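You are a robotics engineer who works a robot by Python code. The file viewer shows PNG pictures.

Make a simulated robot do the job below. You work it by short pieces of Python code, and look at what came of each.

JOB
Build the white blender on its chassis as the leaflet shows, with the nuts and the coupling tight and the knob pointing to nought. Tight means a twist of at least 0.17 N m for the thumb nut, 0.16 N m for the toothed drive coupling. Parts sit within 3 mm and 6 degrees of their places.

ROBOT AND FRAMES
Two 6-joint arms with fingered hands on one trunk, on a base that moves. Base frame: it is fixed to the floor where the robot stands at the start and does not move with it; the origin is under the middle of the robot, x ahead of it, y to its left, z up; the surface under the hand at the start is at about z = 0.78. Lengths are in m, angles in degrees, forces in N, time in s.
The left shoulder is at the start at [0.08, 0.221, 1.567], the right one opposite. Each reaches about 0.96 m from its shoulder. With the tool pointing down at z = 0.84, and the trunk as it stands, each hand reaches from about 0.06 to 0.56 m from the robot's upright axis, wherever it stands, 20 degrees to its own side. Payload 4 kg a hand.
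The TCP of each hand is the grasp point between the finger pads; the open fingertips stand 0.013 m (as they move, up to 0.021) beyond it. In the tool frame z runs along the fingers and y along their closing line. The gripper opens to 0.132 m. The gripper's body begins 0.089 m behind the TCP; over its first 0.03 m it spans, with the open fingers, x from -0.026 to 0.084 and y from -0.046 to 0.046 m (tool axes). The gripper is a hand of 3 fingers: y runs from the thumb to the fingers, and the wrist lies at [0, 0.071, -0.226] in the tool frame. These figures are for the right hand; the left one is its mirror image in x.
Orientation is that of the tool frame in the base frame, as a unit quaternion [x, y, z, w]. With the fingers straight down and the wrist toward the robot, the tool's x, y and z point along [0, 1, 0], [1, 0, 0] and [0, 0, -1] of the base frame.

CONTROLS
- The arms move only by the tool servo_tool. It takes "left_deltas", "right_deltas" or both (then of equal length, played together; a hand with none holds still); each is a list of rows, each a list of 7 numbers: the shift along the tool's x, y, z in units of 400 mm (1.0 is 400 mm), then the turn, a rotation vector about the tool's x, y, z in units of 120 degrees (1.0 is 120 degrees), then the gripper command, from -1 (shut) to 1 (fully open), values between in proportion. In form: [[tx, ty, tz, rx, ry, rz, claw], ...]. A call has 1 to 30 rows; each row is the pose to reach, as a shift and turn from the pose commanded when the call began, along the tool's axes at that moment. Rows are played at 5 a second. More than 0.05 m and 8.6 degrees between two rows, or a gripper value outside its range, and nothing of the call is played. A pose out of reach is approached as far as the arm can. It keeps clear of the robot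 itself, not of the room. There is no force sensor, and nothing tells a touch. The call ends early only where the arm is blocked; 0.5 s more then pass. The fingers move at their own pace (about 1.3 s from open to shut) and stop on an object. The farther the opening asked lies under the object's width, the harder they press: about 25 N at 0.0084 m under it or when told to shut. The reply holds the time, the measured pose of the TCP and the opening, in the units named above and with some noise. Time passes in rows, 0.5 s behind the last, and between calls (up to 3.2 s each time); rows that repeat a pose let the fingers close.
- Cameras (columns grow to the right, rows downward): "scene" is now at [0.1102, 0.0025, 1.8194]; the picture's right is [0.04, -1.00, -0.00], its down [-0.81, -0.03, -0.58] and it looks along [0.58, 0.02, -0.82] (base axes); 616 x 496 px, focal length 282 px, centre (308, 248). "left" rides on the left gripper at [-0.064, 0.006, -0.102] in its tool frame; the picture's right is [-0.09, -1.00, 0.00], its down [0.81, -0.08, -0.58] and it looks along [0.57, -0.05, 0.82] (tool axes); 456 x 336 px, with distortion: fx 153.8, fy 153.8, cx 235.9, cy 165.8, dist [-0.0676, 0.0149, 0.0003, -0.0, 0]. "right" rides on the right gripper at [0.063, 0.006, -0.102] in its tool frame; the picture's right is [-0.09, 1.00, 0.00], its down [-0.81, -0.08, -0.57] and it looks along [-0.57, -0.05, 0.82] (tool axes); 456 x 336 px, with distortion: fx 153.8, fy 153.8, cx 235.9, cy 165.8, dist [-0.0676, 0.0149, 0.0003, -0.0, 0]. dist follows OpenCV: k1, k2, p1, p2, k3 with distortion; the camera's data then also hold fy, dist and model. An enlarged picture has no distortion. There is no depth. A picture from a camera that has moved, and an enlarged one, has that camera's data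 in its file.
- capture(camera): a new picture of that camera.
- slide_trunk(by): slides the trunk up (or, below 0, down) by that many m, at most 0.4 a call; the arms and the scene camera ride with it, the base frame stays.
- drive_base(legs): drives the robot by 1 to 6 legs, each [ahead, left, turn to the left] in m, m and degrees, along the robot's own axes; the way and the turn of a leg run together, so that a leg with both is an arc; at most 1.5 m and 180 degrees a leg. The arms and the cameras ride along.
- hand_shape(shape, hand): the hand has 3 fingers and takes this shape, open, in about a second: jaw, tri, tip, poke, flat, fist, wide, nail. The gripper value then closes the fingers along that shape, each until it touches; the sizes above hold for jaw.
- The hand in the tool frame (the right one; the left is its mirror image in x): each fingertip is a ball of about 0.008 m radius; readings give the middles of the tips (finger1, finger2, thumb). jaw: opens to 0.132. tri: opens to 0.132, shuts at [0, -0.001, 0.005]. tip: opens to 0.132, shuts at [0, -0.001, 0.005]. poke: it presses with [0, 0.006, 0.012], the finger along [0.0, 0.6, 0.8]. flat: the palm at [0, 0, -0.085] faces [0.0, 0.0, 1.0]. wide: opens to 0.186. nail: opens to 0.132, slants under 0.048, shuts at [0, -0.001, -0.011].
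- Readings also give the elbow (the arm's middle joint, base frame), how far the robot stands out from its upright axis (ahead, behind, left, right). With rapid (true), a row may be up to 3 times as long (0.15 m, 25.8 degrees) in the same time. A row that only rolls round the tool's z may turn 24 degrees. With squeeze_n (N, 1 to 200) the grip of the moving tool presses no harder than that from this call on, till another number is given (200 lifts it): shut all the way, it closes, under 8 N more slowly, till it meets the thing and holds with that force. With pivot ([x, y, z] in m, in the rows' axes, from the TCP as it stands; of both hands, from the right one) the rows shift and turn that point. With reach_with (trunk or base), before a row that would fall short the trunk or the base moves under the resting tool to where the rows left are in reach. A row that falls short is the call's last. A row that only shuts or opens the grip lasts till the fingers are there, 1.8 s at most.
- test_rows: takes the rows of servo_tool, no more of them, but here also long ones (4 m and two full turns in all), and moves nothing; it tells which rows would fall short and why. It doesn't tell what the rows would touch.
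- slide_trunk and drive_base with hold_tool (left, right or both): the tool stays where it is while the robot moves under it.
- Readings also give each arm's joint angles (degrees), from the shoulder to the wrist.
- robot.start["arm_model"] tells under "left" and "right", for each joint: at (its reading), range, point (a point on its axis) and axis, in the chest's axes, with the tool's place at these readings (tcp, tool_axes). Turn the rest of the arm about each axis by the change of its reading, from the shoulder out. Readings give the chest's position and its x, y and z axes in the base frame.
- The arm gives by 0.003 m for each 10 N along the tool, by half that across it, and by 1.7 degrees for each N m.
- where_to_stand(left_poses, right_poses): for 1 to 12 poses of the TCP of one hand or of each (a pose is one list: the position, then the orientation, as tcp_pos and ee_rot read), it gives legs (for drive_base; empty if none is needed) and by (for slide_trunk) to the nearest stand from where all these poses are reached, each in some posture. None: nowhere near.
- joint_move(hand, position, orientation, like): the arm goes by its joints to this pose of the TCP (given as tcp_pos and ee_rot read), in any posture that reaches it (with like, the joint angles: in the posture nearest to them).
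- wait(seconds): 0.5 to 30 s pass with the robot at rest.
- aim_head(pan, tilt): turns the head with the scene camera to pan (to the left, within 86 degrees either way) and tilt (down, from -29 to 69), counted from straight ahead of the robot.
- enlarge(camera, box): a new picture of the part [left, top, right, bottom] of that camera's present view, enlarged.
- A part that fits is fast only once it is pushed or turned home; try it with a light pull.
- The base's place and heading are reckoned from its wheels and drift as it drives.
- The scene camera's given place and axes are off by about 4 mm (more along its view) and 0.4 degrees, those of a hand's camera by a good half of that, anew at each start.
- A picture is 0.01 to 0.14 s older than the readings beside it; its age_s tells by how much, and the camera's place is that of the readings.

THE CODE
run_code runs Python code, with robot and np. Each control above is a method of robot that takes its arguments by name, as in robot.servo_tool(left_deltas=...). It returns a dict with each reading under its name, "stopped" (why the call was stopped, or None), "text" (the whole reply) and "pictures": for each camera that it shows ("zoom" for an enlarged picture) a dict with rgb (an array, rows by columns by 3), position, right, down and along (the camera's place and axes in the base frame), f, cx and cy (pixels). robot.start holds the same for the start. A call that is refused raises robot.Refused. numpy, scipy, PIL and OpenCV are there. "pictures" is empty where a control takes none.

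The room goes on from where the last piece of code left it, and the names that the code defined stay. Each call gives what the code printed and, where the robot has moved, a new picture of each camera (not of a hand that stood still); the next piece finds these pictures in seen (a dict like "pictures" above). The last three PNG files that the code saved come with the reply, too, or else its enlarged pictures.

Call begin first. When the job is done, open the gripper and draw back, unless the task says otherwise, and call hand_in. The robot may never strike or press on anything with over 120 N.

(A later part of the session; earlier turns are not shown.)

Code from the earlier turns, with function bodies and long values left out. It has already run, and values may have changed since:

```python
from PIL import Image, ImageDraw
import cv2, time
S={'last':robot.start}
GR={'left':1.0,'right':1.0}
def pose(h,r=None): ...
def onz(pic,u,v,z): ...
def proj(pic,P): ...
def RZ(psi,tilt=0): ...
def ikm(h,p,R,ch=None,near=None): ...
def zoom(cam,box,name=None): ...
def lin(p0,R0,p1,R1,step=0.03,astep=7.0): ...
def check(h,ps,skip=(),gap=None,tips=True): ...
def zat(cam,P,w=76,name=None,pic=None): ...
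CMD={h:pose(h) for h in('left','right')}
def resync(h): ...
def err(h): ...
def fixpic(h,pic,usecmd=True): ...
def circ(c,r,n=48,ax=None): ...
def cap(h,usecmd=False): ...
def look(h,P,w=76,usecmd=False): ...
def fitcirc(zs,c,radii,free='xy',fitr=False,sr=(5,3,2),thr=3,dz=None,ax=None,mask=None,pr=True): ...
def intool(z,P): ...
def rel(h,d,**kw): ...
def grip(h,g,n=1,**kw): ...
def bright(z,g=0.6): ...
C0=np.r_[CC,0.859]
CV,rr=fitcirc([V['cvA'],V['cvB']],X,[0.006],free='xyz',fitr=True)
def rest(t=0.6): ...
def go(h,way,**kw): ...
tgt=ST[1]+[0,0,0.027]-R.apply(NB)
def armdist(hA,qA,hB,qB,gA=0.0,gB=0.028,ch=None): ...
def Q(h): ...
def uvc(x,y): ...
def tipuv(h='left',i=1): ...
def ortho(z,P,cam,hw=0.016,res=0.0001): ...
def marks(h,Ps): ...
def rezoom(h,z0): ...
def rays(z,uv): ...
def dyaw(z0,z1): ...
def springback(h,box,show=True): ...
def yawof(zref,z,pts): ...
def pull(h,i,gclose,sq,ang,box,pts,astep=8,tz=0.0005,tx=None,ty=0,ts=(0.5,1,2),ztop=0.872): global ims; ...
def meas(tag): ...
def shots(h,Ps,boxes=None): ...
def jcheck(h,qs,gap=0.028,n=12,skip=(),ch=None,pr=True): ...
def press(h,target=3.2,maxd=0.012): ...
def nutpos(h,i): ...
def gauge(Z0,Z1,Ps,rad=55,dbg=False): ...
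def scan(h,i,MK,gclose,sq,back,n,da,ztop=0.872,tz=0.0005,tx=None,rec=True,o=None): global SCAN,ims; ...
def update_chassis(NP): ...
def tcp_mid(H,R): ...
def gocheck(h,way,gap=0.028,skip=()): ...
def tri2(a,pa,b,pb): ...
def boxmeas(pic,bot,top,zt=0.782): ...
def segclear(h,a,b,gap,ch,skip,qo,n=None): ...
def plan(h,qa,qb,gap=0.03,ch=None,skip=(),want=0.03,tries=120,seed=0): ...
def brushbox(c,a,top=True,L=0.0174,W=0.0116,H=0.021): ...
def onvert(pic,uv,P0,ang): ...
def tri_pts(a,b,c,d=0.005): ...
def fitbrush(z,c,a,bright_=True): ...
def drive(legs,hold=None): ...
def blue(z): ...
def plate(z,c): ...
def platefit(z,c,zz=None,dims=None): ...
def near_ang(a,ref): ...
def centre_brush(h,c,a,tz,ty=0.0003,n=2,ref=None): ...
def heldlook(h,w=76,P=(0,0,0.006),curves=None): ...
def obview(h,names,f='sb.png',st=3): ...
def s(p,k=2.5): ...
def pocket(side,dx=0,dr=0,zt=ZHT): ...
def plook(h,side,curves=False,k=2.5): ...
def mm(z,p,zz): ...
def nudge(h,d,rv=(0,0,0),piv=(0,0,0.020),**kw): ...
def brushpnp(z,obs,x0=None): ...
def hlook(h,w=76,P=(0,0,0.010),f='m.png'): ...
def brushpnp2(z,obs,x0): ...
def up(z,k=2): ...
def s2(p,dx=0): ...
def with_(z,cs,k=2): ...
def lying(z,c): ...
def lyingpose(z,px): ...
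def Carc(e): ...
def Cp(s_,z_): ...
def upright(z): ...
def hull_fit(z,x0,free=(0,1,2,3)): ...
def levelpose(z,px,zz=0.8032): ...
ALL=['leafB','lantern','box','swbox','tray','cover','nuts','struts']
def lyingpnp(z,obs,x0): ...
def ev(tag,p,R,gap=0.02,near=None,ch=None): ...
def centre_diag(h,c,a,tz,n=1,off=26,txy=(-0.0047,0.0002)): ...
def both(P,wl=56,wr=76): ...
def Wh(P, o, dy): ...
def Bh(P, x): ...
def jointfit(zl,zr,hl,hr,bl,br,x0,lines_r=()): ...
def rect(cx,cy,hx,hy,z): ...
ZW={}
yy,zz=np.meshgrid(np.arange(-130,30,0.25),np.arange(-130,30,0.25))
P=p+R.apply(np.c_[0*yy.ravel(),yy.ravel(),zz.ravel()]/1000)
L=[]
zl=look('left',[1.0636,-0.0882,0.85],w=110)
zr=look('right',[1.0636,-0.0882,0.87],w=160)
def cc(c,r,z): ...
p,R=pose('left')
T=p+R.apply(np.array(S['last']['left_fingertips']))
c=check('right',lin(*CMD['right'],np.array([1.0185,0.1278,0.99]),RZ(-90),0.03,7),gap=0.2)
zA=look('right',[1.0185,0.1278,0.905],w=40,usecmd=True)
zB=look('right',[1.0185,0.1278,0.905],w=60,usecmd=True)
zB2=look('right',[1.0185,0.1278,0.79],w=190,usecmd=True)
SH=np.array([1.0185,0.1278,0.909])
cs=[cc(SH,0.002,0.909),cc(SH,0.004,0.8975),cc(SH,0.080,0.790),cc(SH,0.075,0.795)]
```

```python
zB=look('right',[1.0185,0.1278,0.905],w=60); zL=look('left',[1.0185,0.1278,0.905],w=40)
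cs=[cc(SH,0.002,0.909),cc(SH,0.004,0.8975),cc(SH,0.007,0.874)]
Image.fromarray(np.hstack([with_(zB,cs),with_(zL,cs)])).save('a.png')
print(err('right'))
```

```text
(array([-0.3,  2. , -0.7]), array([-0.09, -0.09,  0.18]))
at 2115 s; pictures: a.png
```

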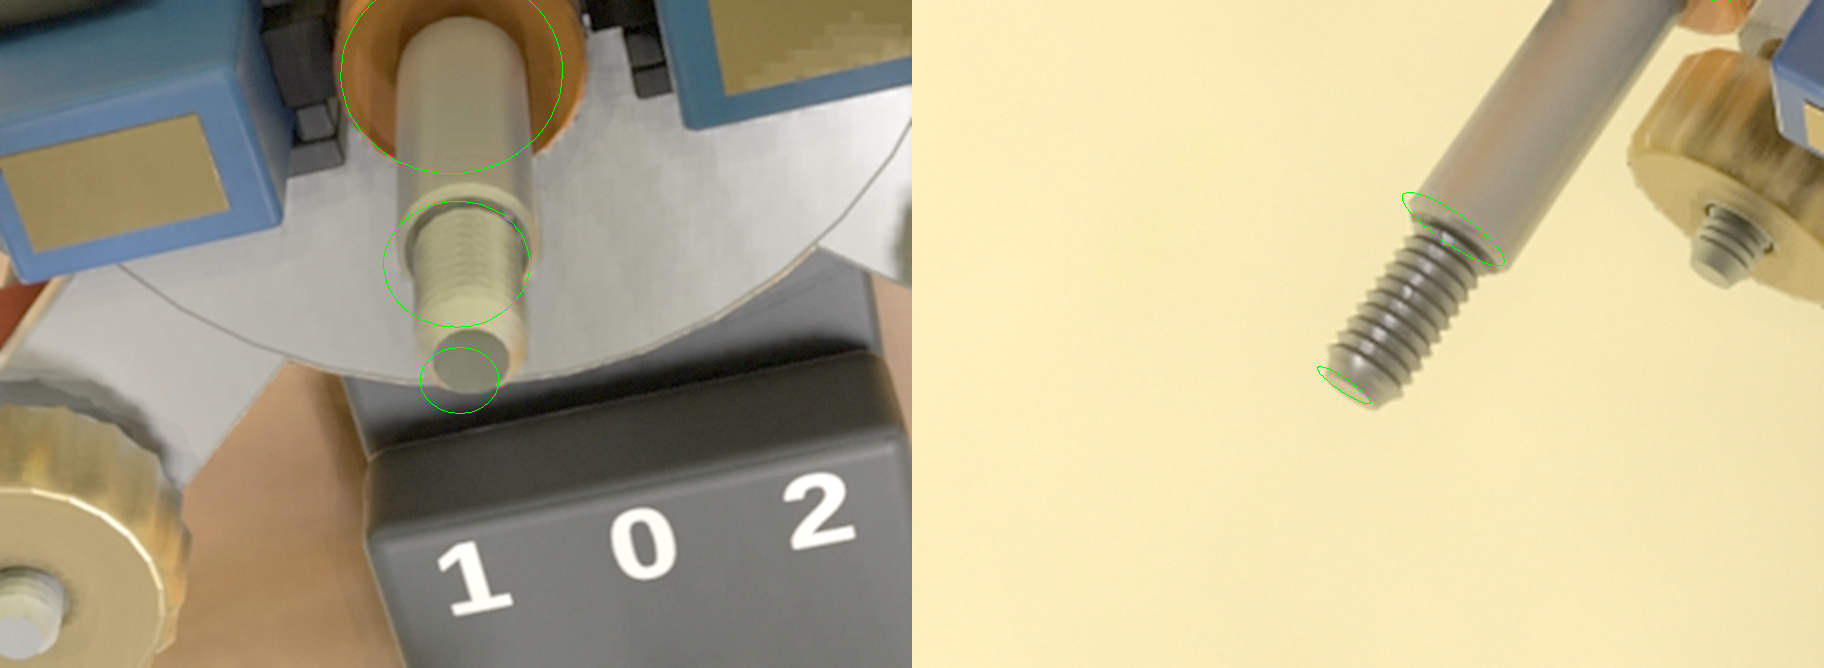

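```python
SH=np.array([1.0195,0.1275,0.909])
resync('right')
go('right',[(np.array([1.0185,0.1278,0.96]),RZ(-90)),(np.array([1.065,-0.0877,0.96]),RZ(-90)),(np.array([1.065,-0.0877,0.91]),RZ(-90))],skip=('cover',))
z=look('right',[1.065,-0.0877,0.8844],w=200)
c,r_=fitcirc([bright(z)],[1.065,-0.0877,0.889],[0.045,0.050],sr=(8,5,3),fitr=True)
z2=look('right',[1.065,-0.0877,0.8844],w=76)
c2,r2=fitcirc([bright(z2)],[1.065,-0.0877,0.8844],[0.0066],sr=(14,8,4),fitr=True)
Image.fromarray(np.hstack([with_(z,[cc(c,r,0.889) for r in r_]),with_(z2,[cc(c2,r2[0],0.8844)])])).save('a.png'); print(intool(z2,c2)*1000)
```

```text
check ((0.033, 'nuts', 'hand2'), 0.0, 6, array([  9.,  18.,   0.,  62.,  40., -88.,  77.]))
err [-1.  -2.1  0. ] [-0.    0.11 -0.34] gap 0.1857
c [ 1.0641 -0.0884  0.889 ] r [43.3859 50.2382] medres 0.23 n 113
c [ 1.0658 -0.0887  0.8844] r [6.2597] medres 0.76 n 72
[ 1.4335 -0.5833 26.1592]
at 2119 s; pictures: scene, right, a.png
```

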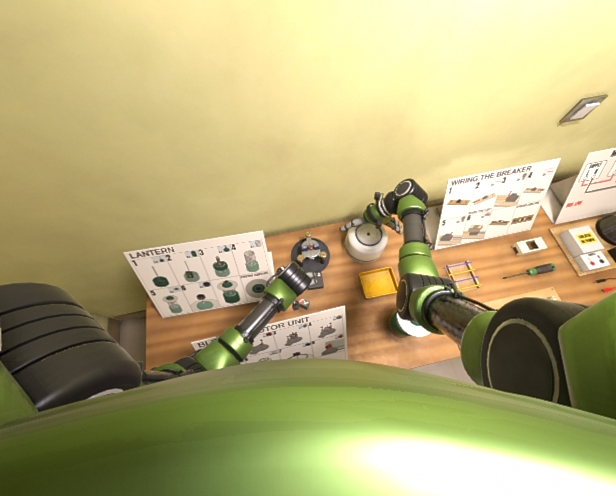

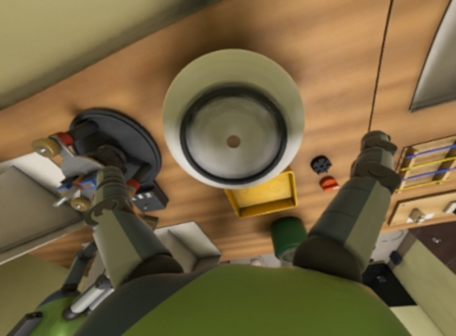

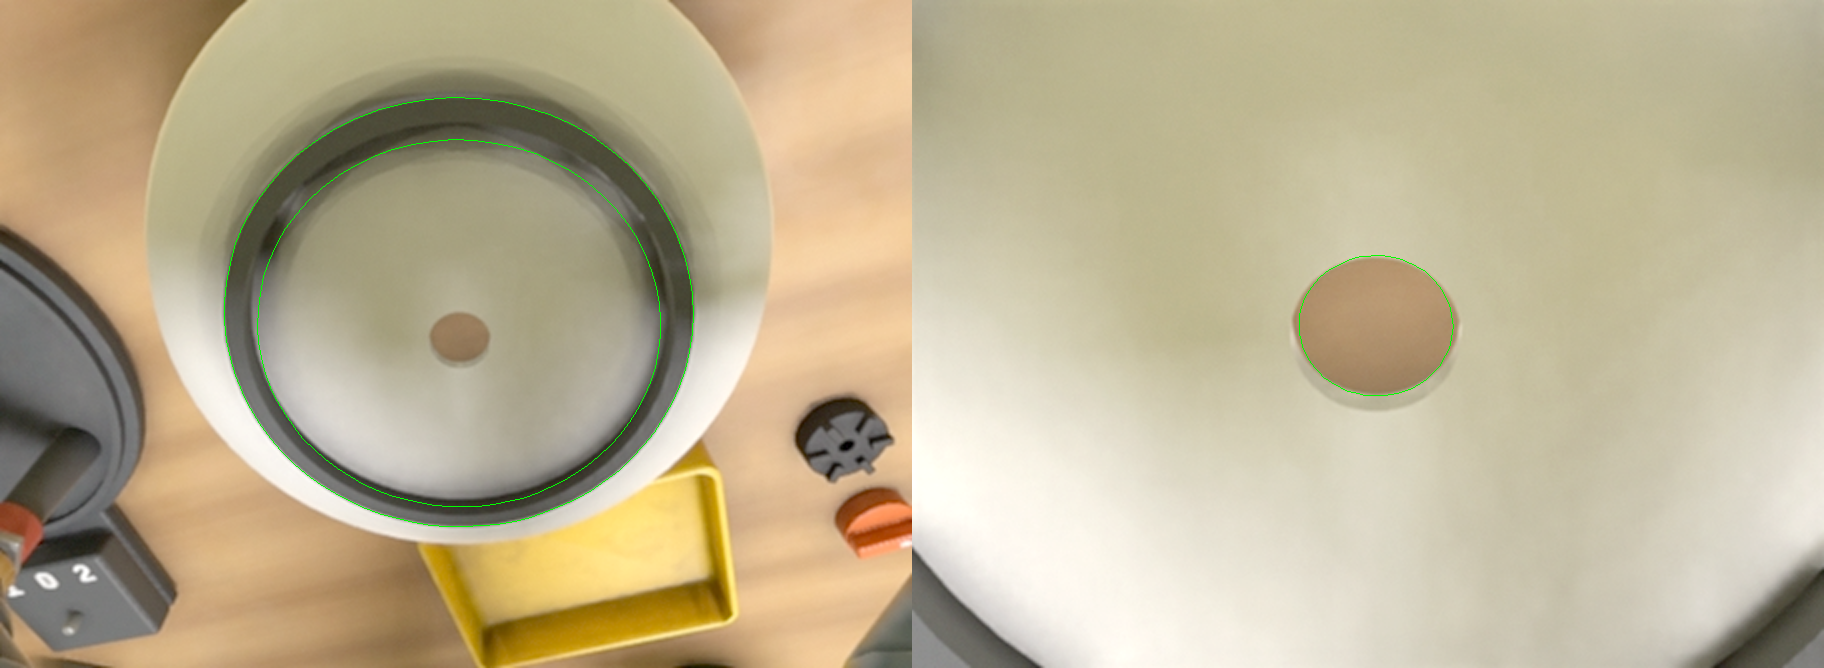

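```python
p,R=CMD['right']
go('right',[(np.array([p[0]+0.0006,p[1],0.854]),None)],step=0.012,skip=('cover',))
zH0=look('right',[1.065,-0.0886,0.8844],w=76)
grip('right',0.8,2); 
zat('scene',[1.065,-0.0886,0.86],w=103); zat('left',[1.065,-0.01,0.86],w=76)
```

```text
check ((0.049, 'wall', 'hand16'), 0.0, 4, array([  9.,  23.,   0.,  44.,  41., -78.,  69.]))
err [ 0.4 -1.1 -1.7] [-0.    0.06 -0.17] gap 0.1857
gap 0.1673 [[0.0116, 0.0919, -0.0069], [-0.0121, 0.0914, -0.0074], [0.0007, -0.0928, -0.0075]]
at 2122 s; pictures: scene, right, 3603_zoom.png, 3606_zoom.png, 3608_zoom.png
```

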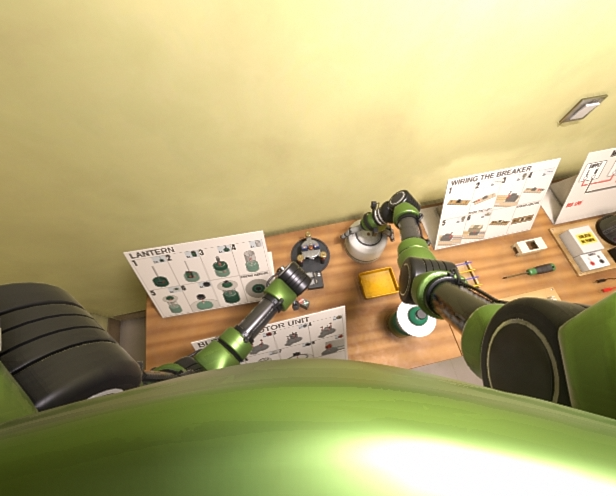

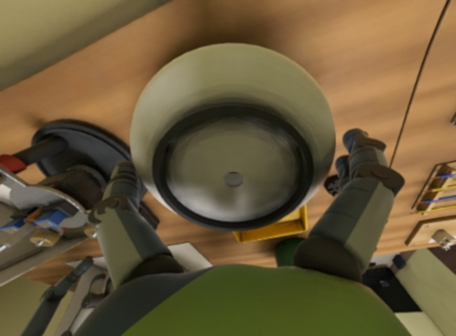

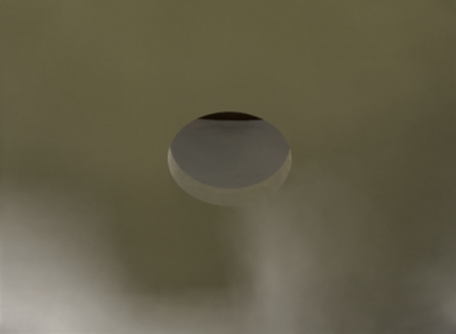

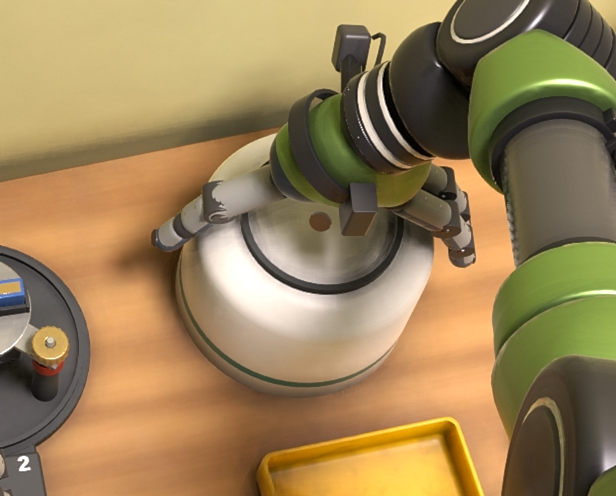

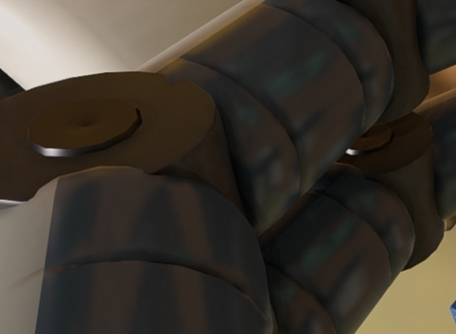

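```python
gw=lambda gap: gap/0.093-1
for gp in (0.159,0.153,0.147,0.141):
    grip('right',gw(gp),2,squeeze_n=20)
rest(0.5); print(S['last']['right_fingertips'],S['last']['right_finger_gap'],err('right'))
zH1=look('right',[1.065,-0.0886,0.8844],w=76)
zat('scene',[1.065,-0.0886,0.86],w=103)
```

```text
gap 0.1593 [[0.0122, 0.0881, -0.0028], [-0.0113, 0.0876, -0.0034], [0.0002, -0.0882, -0.0037]] 
gap 0.1559 [[0.0117, 0.0844, -0.001], [-0.0113, 0.0827, -0.0006], [-0.0001, -0.0836, -0.0011]] 
gap 0.1561 [[0.0119, 0.0833, -0.0011], [-0.0113, 0.0827, -0.0006], [0.0002, -0.0817, -0.0015]] 
gap 0.1568 [[0.0119, 0.0833, -0.0011], [-0.0113, 0.0827, -0.0006], [0.0002, -0.0817, -0.0015]] 
[[0.0119, 0.0833, -0.0011], [-0.0113, 0.0827, -0.0006], [0.0002, -0.0817, -0.0015]] 0.1568 (array([ 0.4, -0.6, -0.8]), array([0.34, 0.04, 0.11]))
at 2127 s; pictures: scene, right, 3616_zoom.png, 3618_zoom.png
```

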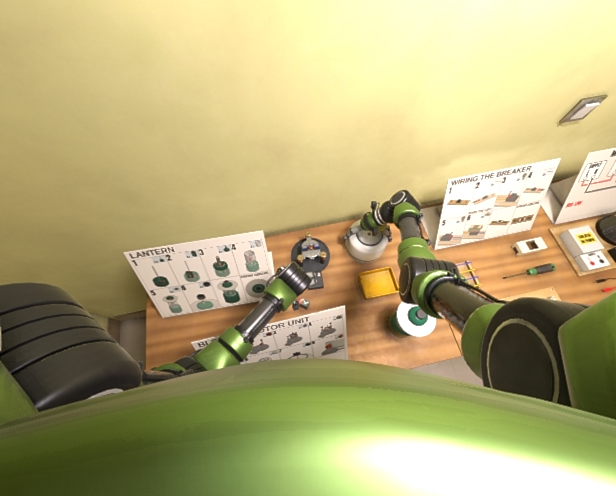

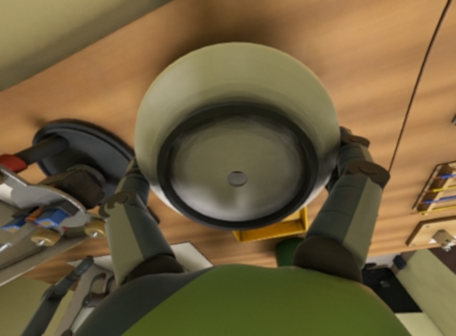

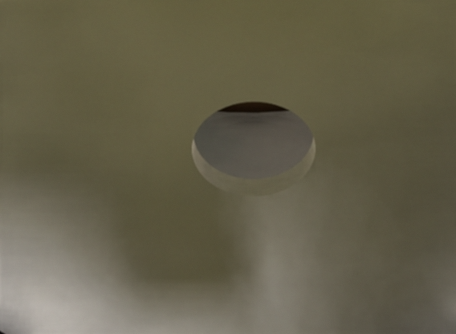

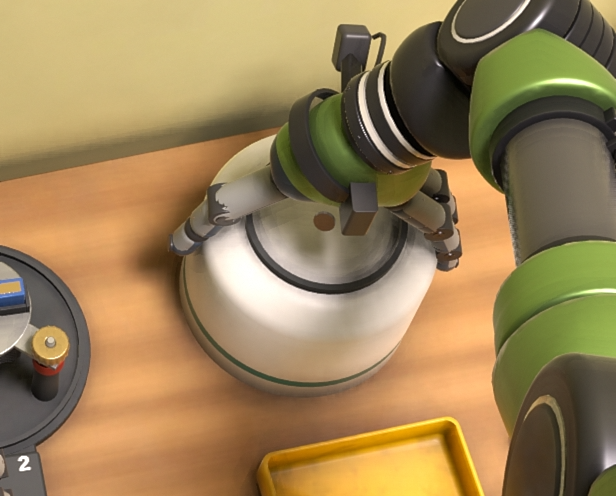

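```python
def rawz(h,box):
    "zoom with the camera expressed in the tool frame"
    z=fixpic(h,zoom(h,box),False); p,R=z['tool']; q=dict(z); q['position']=R.inv().apply(z['position']-p)
    for k in ('right','down','along'): q[k]=R.inv().apply(z[k])
    return q
BXH=[198,151,274,207]; BXC=[118,36,358,213]
h0=rawz('right',BXH); c0_=rawz('right',BXC); P_grasp=pose('right'); Pc_grasp=CMD['right']
rel('right',[0,0,0.010],step=0.003,free=False)
h1=rawz('right',BXH); c1_=rawz('right',BXC); rest(4)
h2=rawz('right',BXH); c2_=rawz('right',BXC); print(S['last']['right_fingertips'],S['last']['right_finger_gap'])
Image.fromarray(np.vstack([np.hstack([bright(k)['rgb'] for k in (h0,h1,h2)]),np.hstack([bright(k)['rgb'] for k in (c0_,c1_,c2_)])]).astype('uint8')).save('a.png')
```

```text
err [-1.2 -0.9  0.2] [ 0.11 -0.08 -0.11] gap 0.1568
[[0.0119, 0.0833, -0.0011], [-0.0113, 0.0827, -0.0006], [0.0002, -0.0817, -0.0015]] 0.1567
at 2133 s; pictures: scene, right, a.png
```

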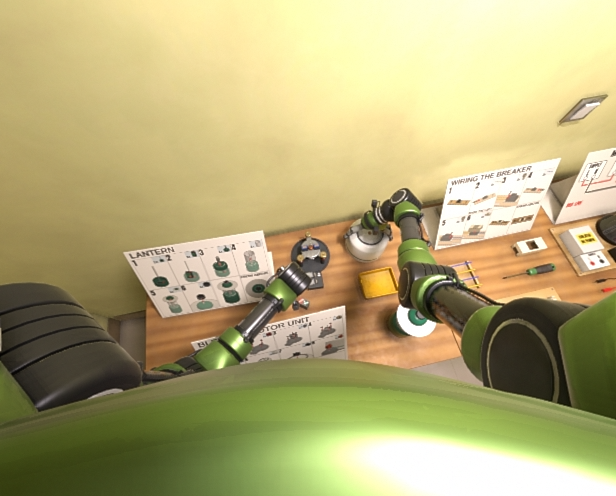

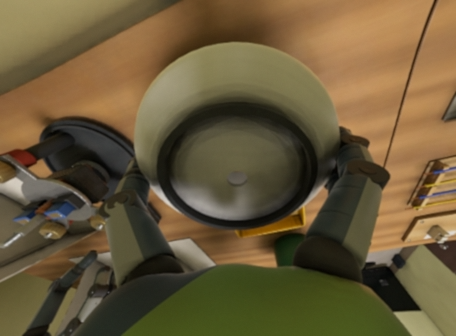

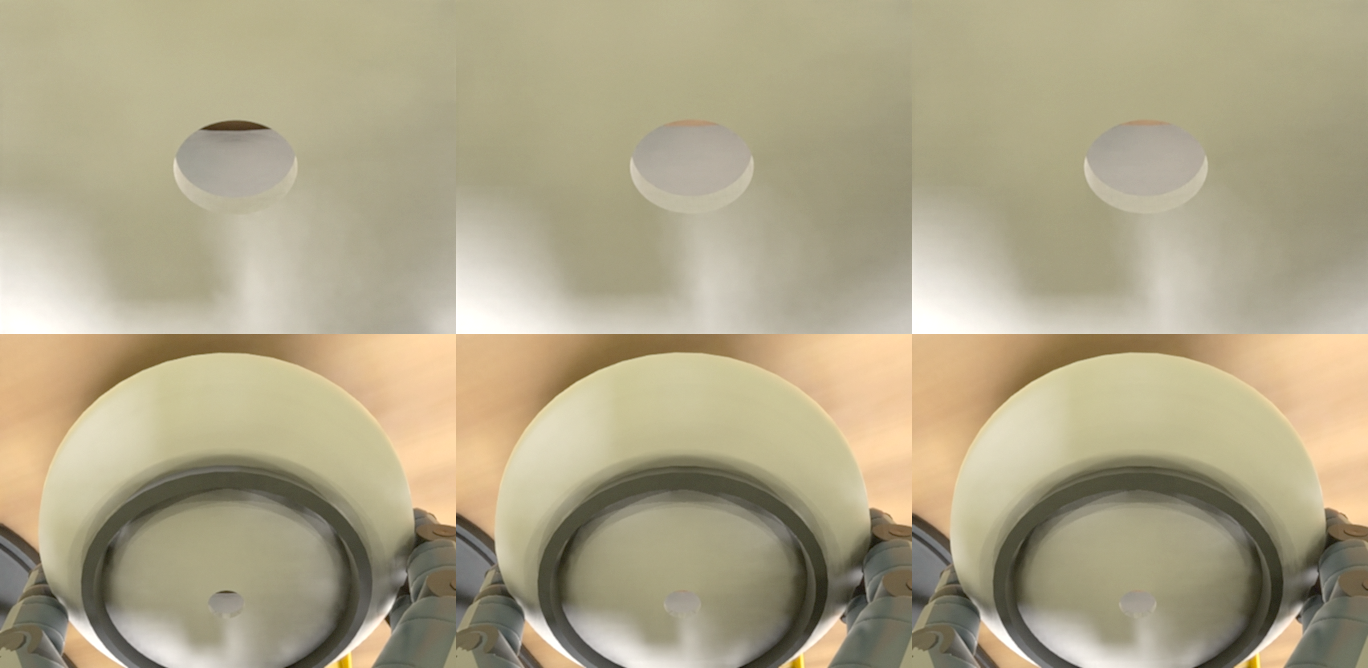

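```python
zt=P_grasp[0][2]-0.8844
H_t=onz(h2,(234,167),zt); print('hole in tool',np.array(H_t)*1000, 'r',np.linalg.norm(np.array(onz(h2,(296,167),zt))-np.array(onz(h2,(172,167),zt)))*500)
H_t=np.array(H_t).ravel()
p,R=CMD['right']
go('right',[(np.array([p[0],p[1],0.998]),None)],step=0.015,skip=('cover',),free=True)
tgt=np.r_[SH[:2]-R.apply(H_t)[:2],0.998]; print(tgt)
go('right',[(tgt,None)],step=0.02,skip=('cover',))
h3=rawz('right',BXH); print(S['last']['right_fingertips'],S['last']['right_finger_gap'])
zl=look('left',[1.0,0.1278,0.90],w=180)
p,R=pose('right'); hc=p+R.apply(H_t); print(hc)
cs=[cc(hc,0.079,hc[2]-0.1024),cc(SH,0.079,0.79)]
Image.fromarray(with_(zl,cs,3)).save('a.png'); Image.fromarray(np.hstack([bright(k)['rgb'] for k in (h2,h3)]).astype('uint8')).save('b.png')
```

```text
Traceback (most recent call last):
  File "code297", line 2, in <module>
    H_t=onz(h2,(234,167),zt); print('hole in tool',np.array(H_t)*1000, 'r',np.linalg.norm(np.array(onz(h2,(296,167),zt))-np.array(onz(h2,(172,167),zt)))*500)
TypeError: onz() missing 1 required positional argument: 'z'
at 2133 s; pictures: none, as the robot has not moved
```

```python
H_t=np.array(onz(h2,234,167,zt)).ravel(); print('hole in tool',H_t*1000, 'r',np.linalg.norm(np.array(onz(h2,296,167,zt))-np.array(onz(h2,172,167,zt)))*500)
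assert np.abs(H_t[:2]).max()<0.006
p,R=CMD['right']
go('right',[(np.array([p[0],p[1],0.998]),None)],step=0.015,skip=('cover',),free=True)
tgt=np.r_[SH[:2]-R.apply(H_t)[:2],0.998]; print(tgt)
go('right',[(tgt,None)],step=0.02,skip=('cover',))
h3=rawz('right',BXH); print(S['last']['right_fingertips'],S['last']['right_finger_gap'])
zl=look('left',[1.0,0.1278,0.90],w=180)
p,R=pose('right'); hc=p+R.apply(H_t); print(hc)
cs=[cc(hc,0.079,hc[2]-0.1024),cc(SH,0.079,0.79)]
Image.fromarray(with_(zl,cs,3)).save('a.png'); Image.fromarray(np.hstack([bright(k)['rgb'] for k in (h2,h3)]).astype('uint8')).save('b.png')
```

```text
hole in tool [  2.2349   2.224  -31.8   ] r 6.767813859665689
check ((0.048, 'wall', 'hand16'), 0.0, 5, array([   8.,   16.,    0.,   80.,   40., -100.,   87.]))
err [-0.1 -1.1  0.1] [ 0.11 -0.19 -0.11] gap 0.1555
[1.0172 0.1297 0.998 ]
check ((0.049, 'wall', 'hand16'), 0.0, 2, array([-19.,  11.,   0.,  86.,  38., -84., 109.]))
err [-0.1 -1.   0.2] [0.43 0.2  0.03] gap 0.1572
[[0.0129, 0.0814, -0.0009], [-0.0116, 0.0822, -0.0003], [-0.0005, -0.0817, -0.0018]] 0.1572
[1.0195 0.1262 1.03  ]
at 2140 s; pictures: scene, right, a.png, b.png
```

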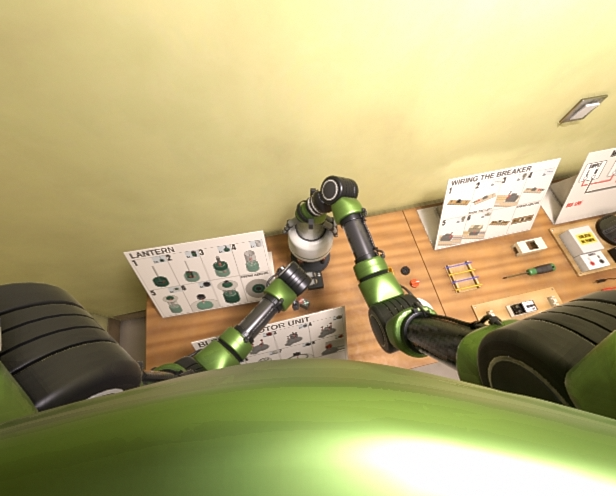

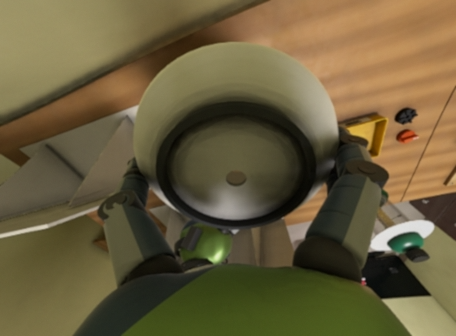

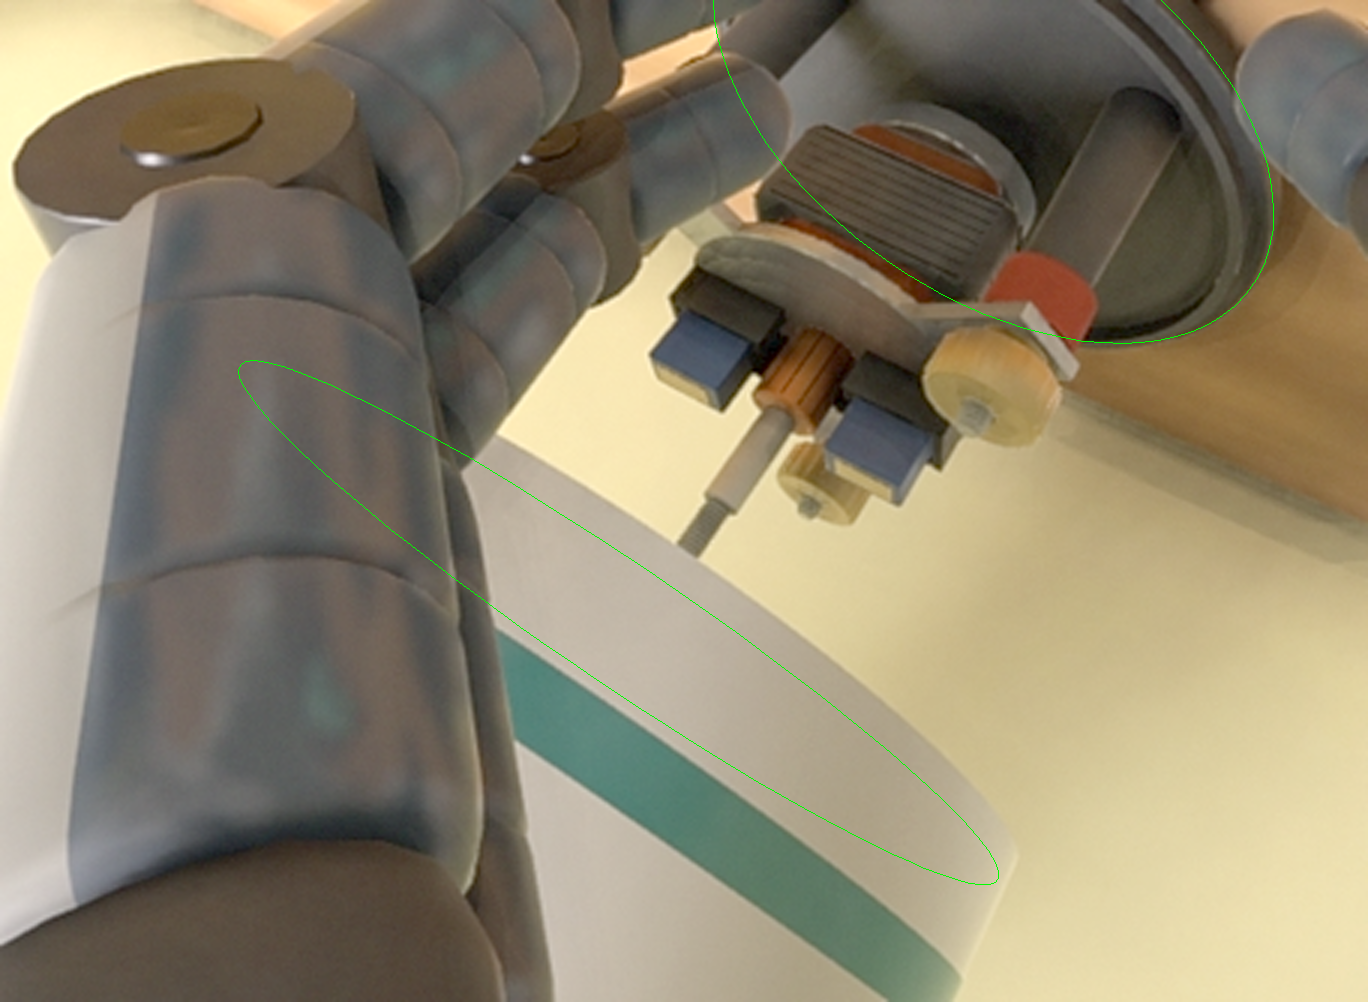

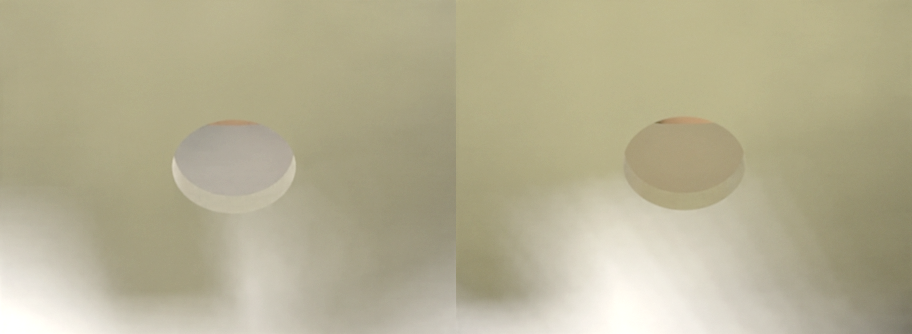

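```python
c3_=rawz('right',BXC)
a,b=[cv2.resize(cv2.cvtColor(bright(k)['rgb'].astype('uint8'),cv2.COLOR_RGB2GRAY),None,fx=2,fy=2,interpolation=cv2.INTER_CUBIC) for k in (c0_,c3_)]
Image.fromarray(np.dstack([a,b,b])).save('a.png')
zs=zat('scene',[1.0185,0.1278,0.9],w=103); Image.fromarray(with_(zs,cs)).save('b.png')
print(P_grasp[0],pose('left')[0],err('left'))
zl2=look('left',[1.0,0.1278,0.90],w=300); Image.fromarray(with_(zl2,cs+[cc(hc,0.0755,hc[2]-0.0205)],3)).save('m.png')
```

```text
[ 1.0656 -0.0897  0.8526] [0.8875 0.152  0.8765] (array([1.4, 1.2, 0.3]), array([ 0.07, -0.  ,  0.13]))
at 2140 s; pictures: a.png, b.png, m.png
```

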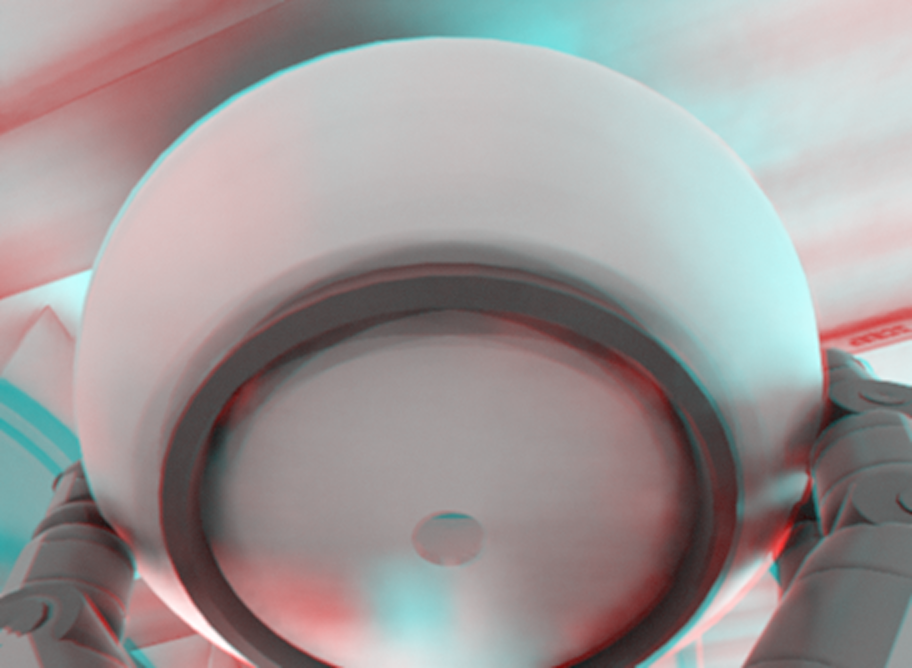

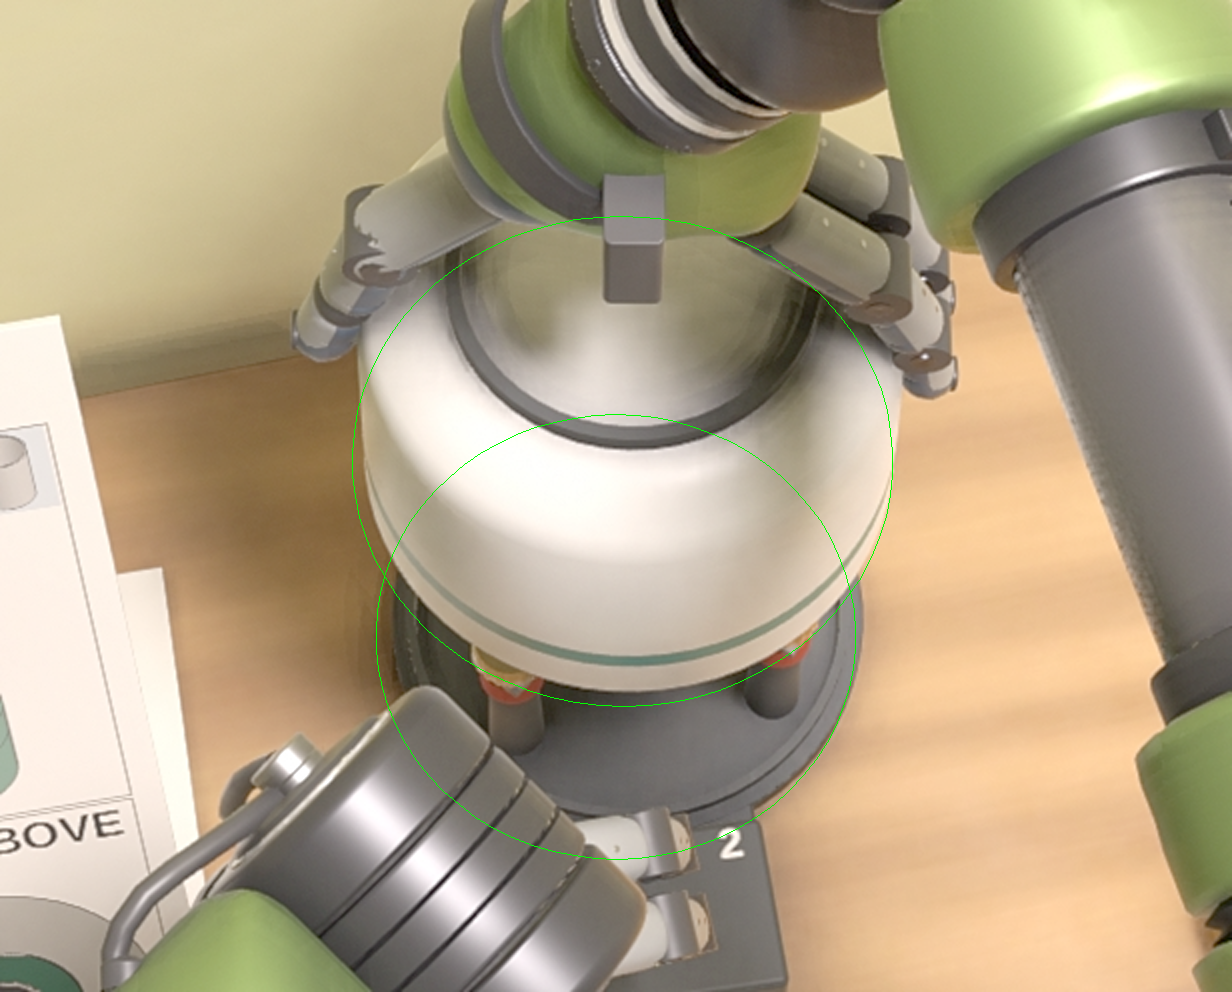

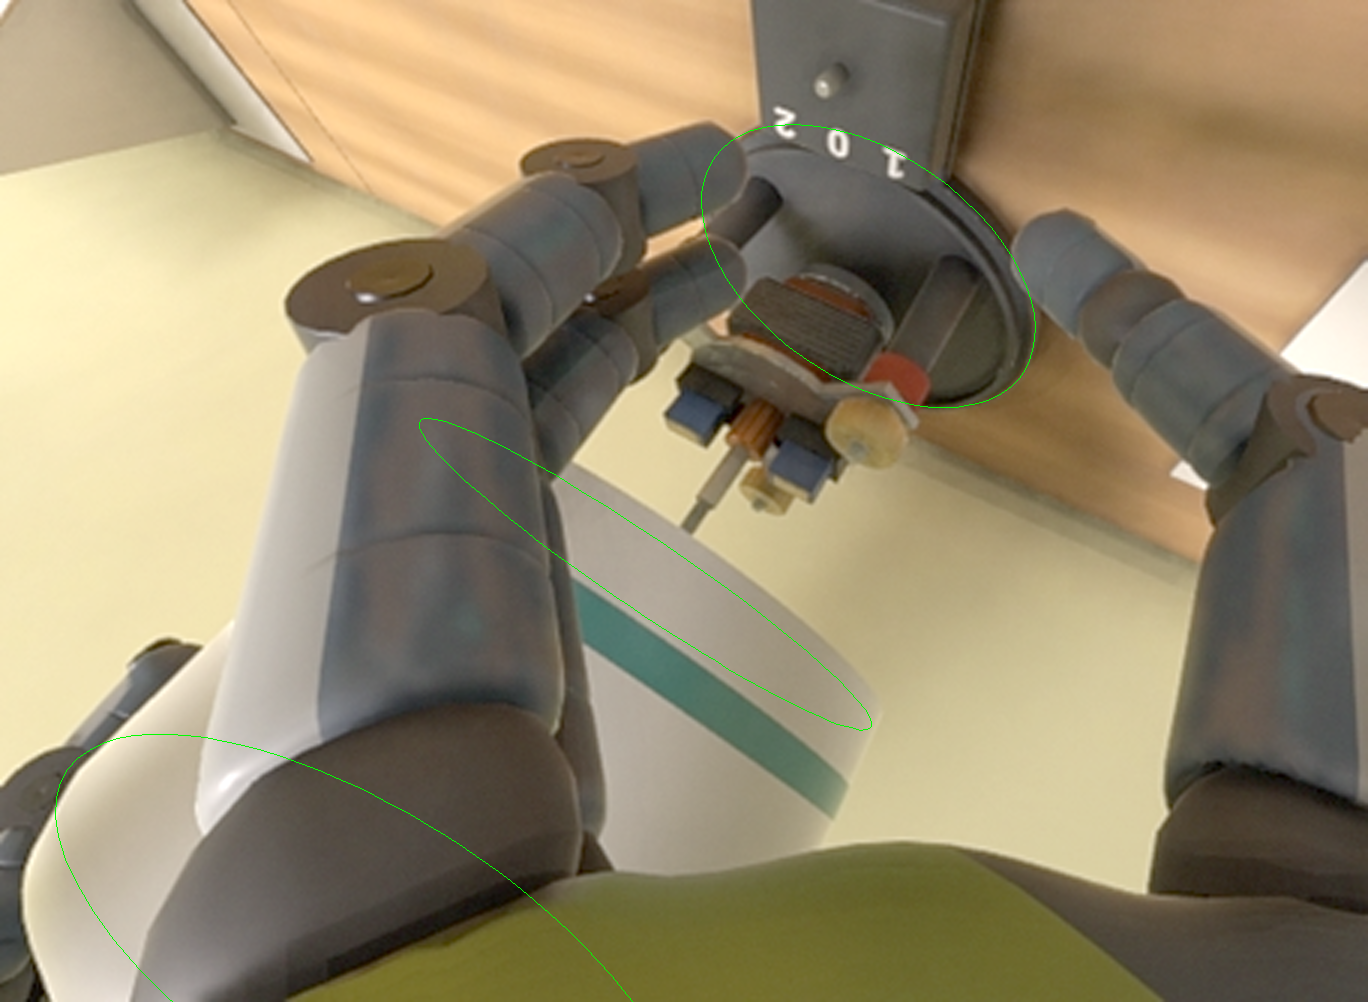

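```python
HC=0.105
for zz_ in (0.96,0.945,0.93,0.912,0.896):
    p,R=pose('right'); hc=p+R.apply(H_t); d=np.r_[(SH-hc)[:2]*0.5,zz_-CMD['right'][0][2]]
    rel('right',d,step=0.008,free=False)
p,R=pose('right'); hc=p+R.apply(H_t); print(hc,S['last']['right_fingertips'])
h4=rawz('right',BXH)
cs=[cc(hc,0.079,hc[2]-HC),cc(SH,0.078,0.789)]
zl=look('left',[0.98,0.15,0.81],w=130); zs=zat('scene',[1.0,0.1278,0.82],w=103)
Image.fromarray(with_(zl,cs,3)).save('a.png'); Image.fromarray(with_(zs,cs)).save('b.png'); Image.fromarray(np.hstack([bright(k)['rgb'] for k in (h3,h4)]).astype('uint8')).save('m.png')
```

```text
err [-0.1 -1.5  1.6] [0.34 0.16 0.02] gap 0.1561
err [ 0.  -1.   2.3] [0.34 0.16 0.02] gap 0.1561
err [-1.3 -0.7  1.6] [0.34 0.16 0.02] gap 0.1561
err [0.1 0.3 3.7] [0.34 0.16 0.02] gap 0.1561
err [-0.4  0.5  2. ] [0.34 0.16 0.02] gap 0.1561
[1.0194 0.1282 0.9298] [[0.0129, 0.0814, -0.0009], [-0.0116, 0.0822, -0.0003], [-0.0005, -0.0817, -0.0018]]
at 2147 s; pictures: scene, right, a.png, b.png, m.png
```

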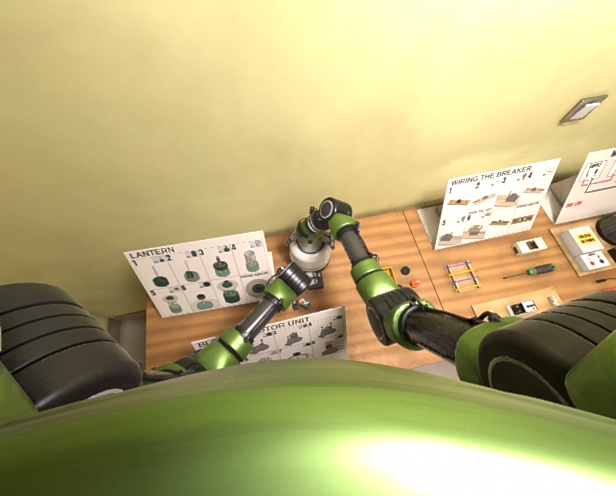

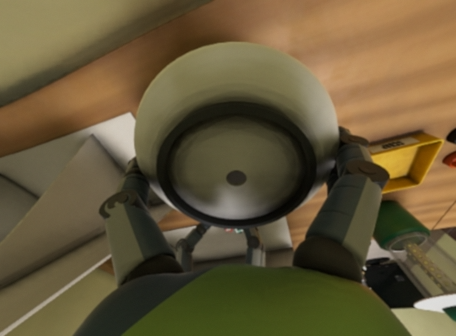

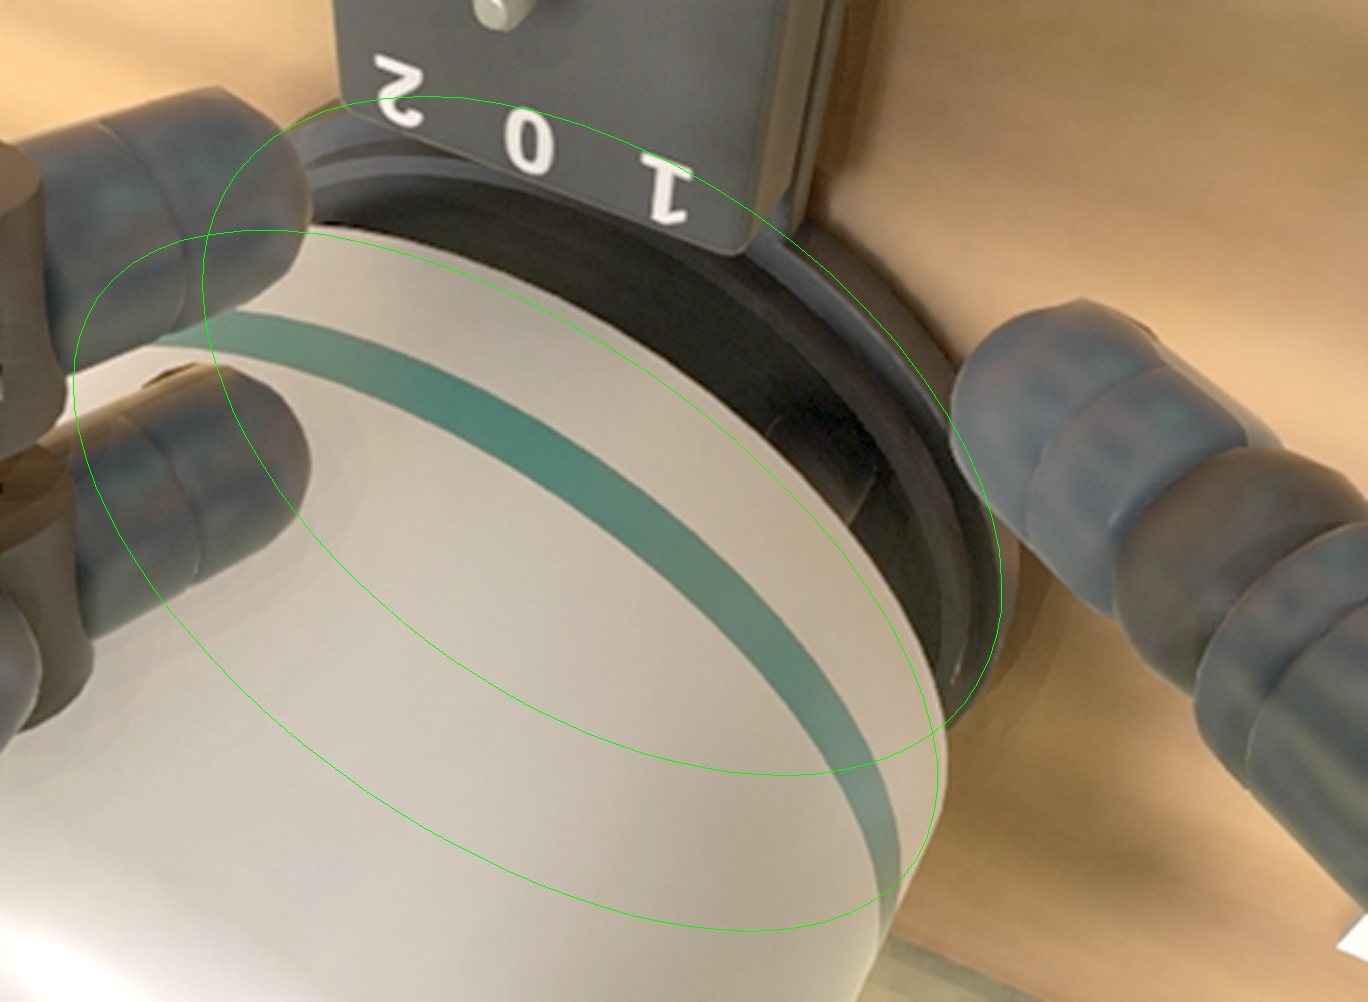

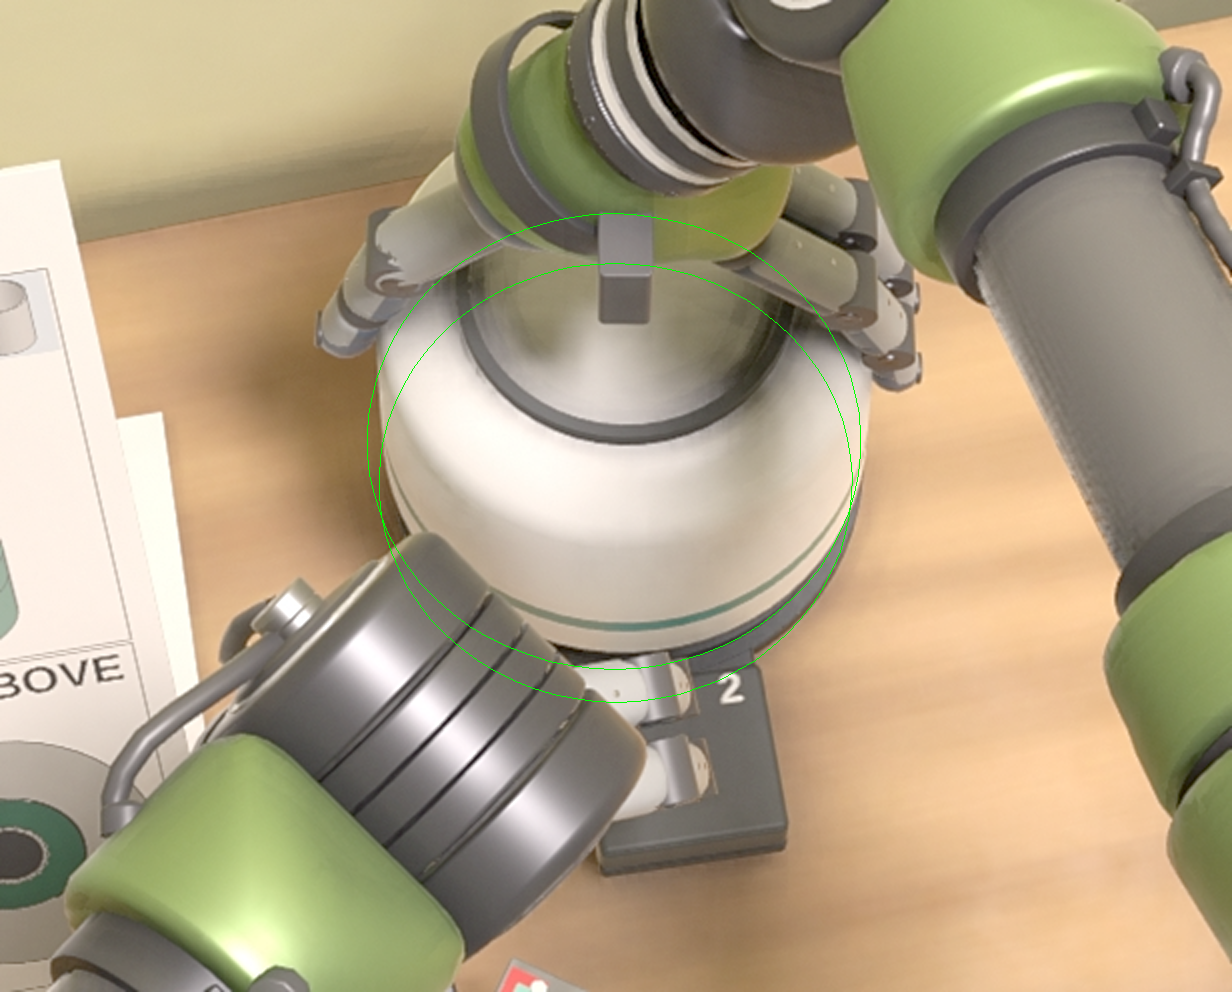

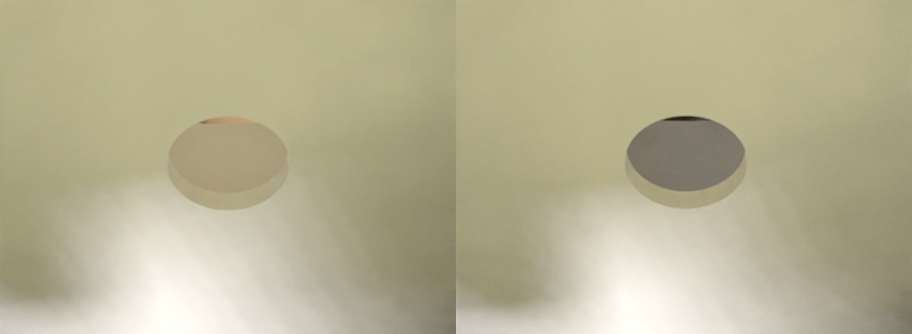

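```python
def covlook():
    p,R=pose('right'); hc=p+R.apply(H_t); print('hc',hc,err('right')[0],S['last']['right_fingertips'])
    z=fixpic('right',zoom('right',BXH),False); p,R=z['tool']; hc2=p+R.apply(H_t)
    a=with_(z,[cc(hc2,0.0067,hc2[2]),cc(SH,0.002,0.909),cc(SH,0.004,0.8975)])
    zl=look('left',[0.98,0.15,0.81],w=130); b=with_(zl,[cc(hc,0.079,hc[2]-HC),cc(SH,0.078,0.789)])
    return np.hstack([a,b])
rel('right',[0,-0.0004,-0.012],step=0.003,free=False); A=covlook()
rel('right',[0,0,-0.005],step=0.002,free=False); B=covlook()
Image.fromarray(np.vstack([A,B])).save('a.png')
```

```text
err [-1.5 -0.5  2.7] [0.34 0.16 0.02] gap 0.1561
hc [1.0183 0.1268 0.9185] [-1.5 -0.5  2.7] [[0.0129, 0.0814, -0.0009], [-0.0116, 0.0822, -0.0003], [-0.0005, -0.0817, -0.0018]]
err [-1.6  0.2  3. ] [0.34 0.16 0.02] gap 0.1558
hc [1.0182 0.1275 0.9138] [-1.6  0.2  3. ] [[0.0129, 0.0814, -0.0009], [-0.0116, 0.0822, -0.0003], [-0.0005, -0.0817, -0.0018]]
at 2151 s; pictures: scene, right, a.png
```

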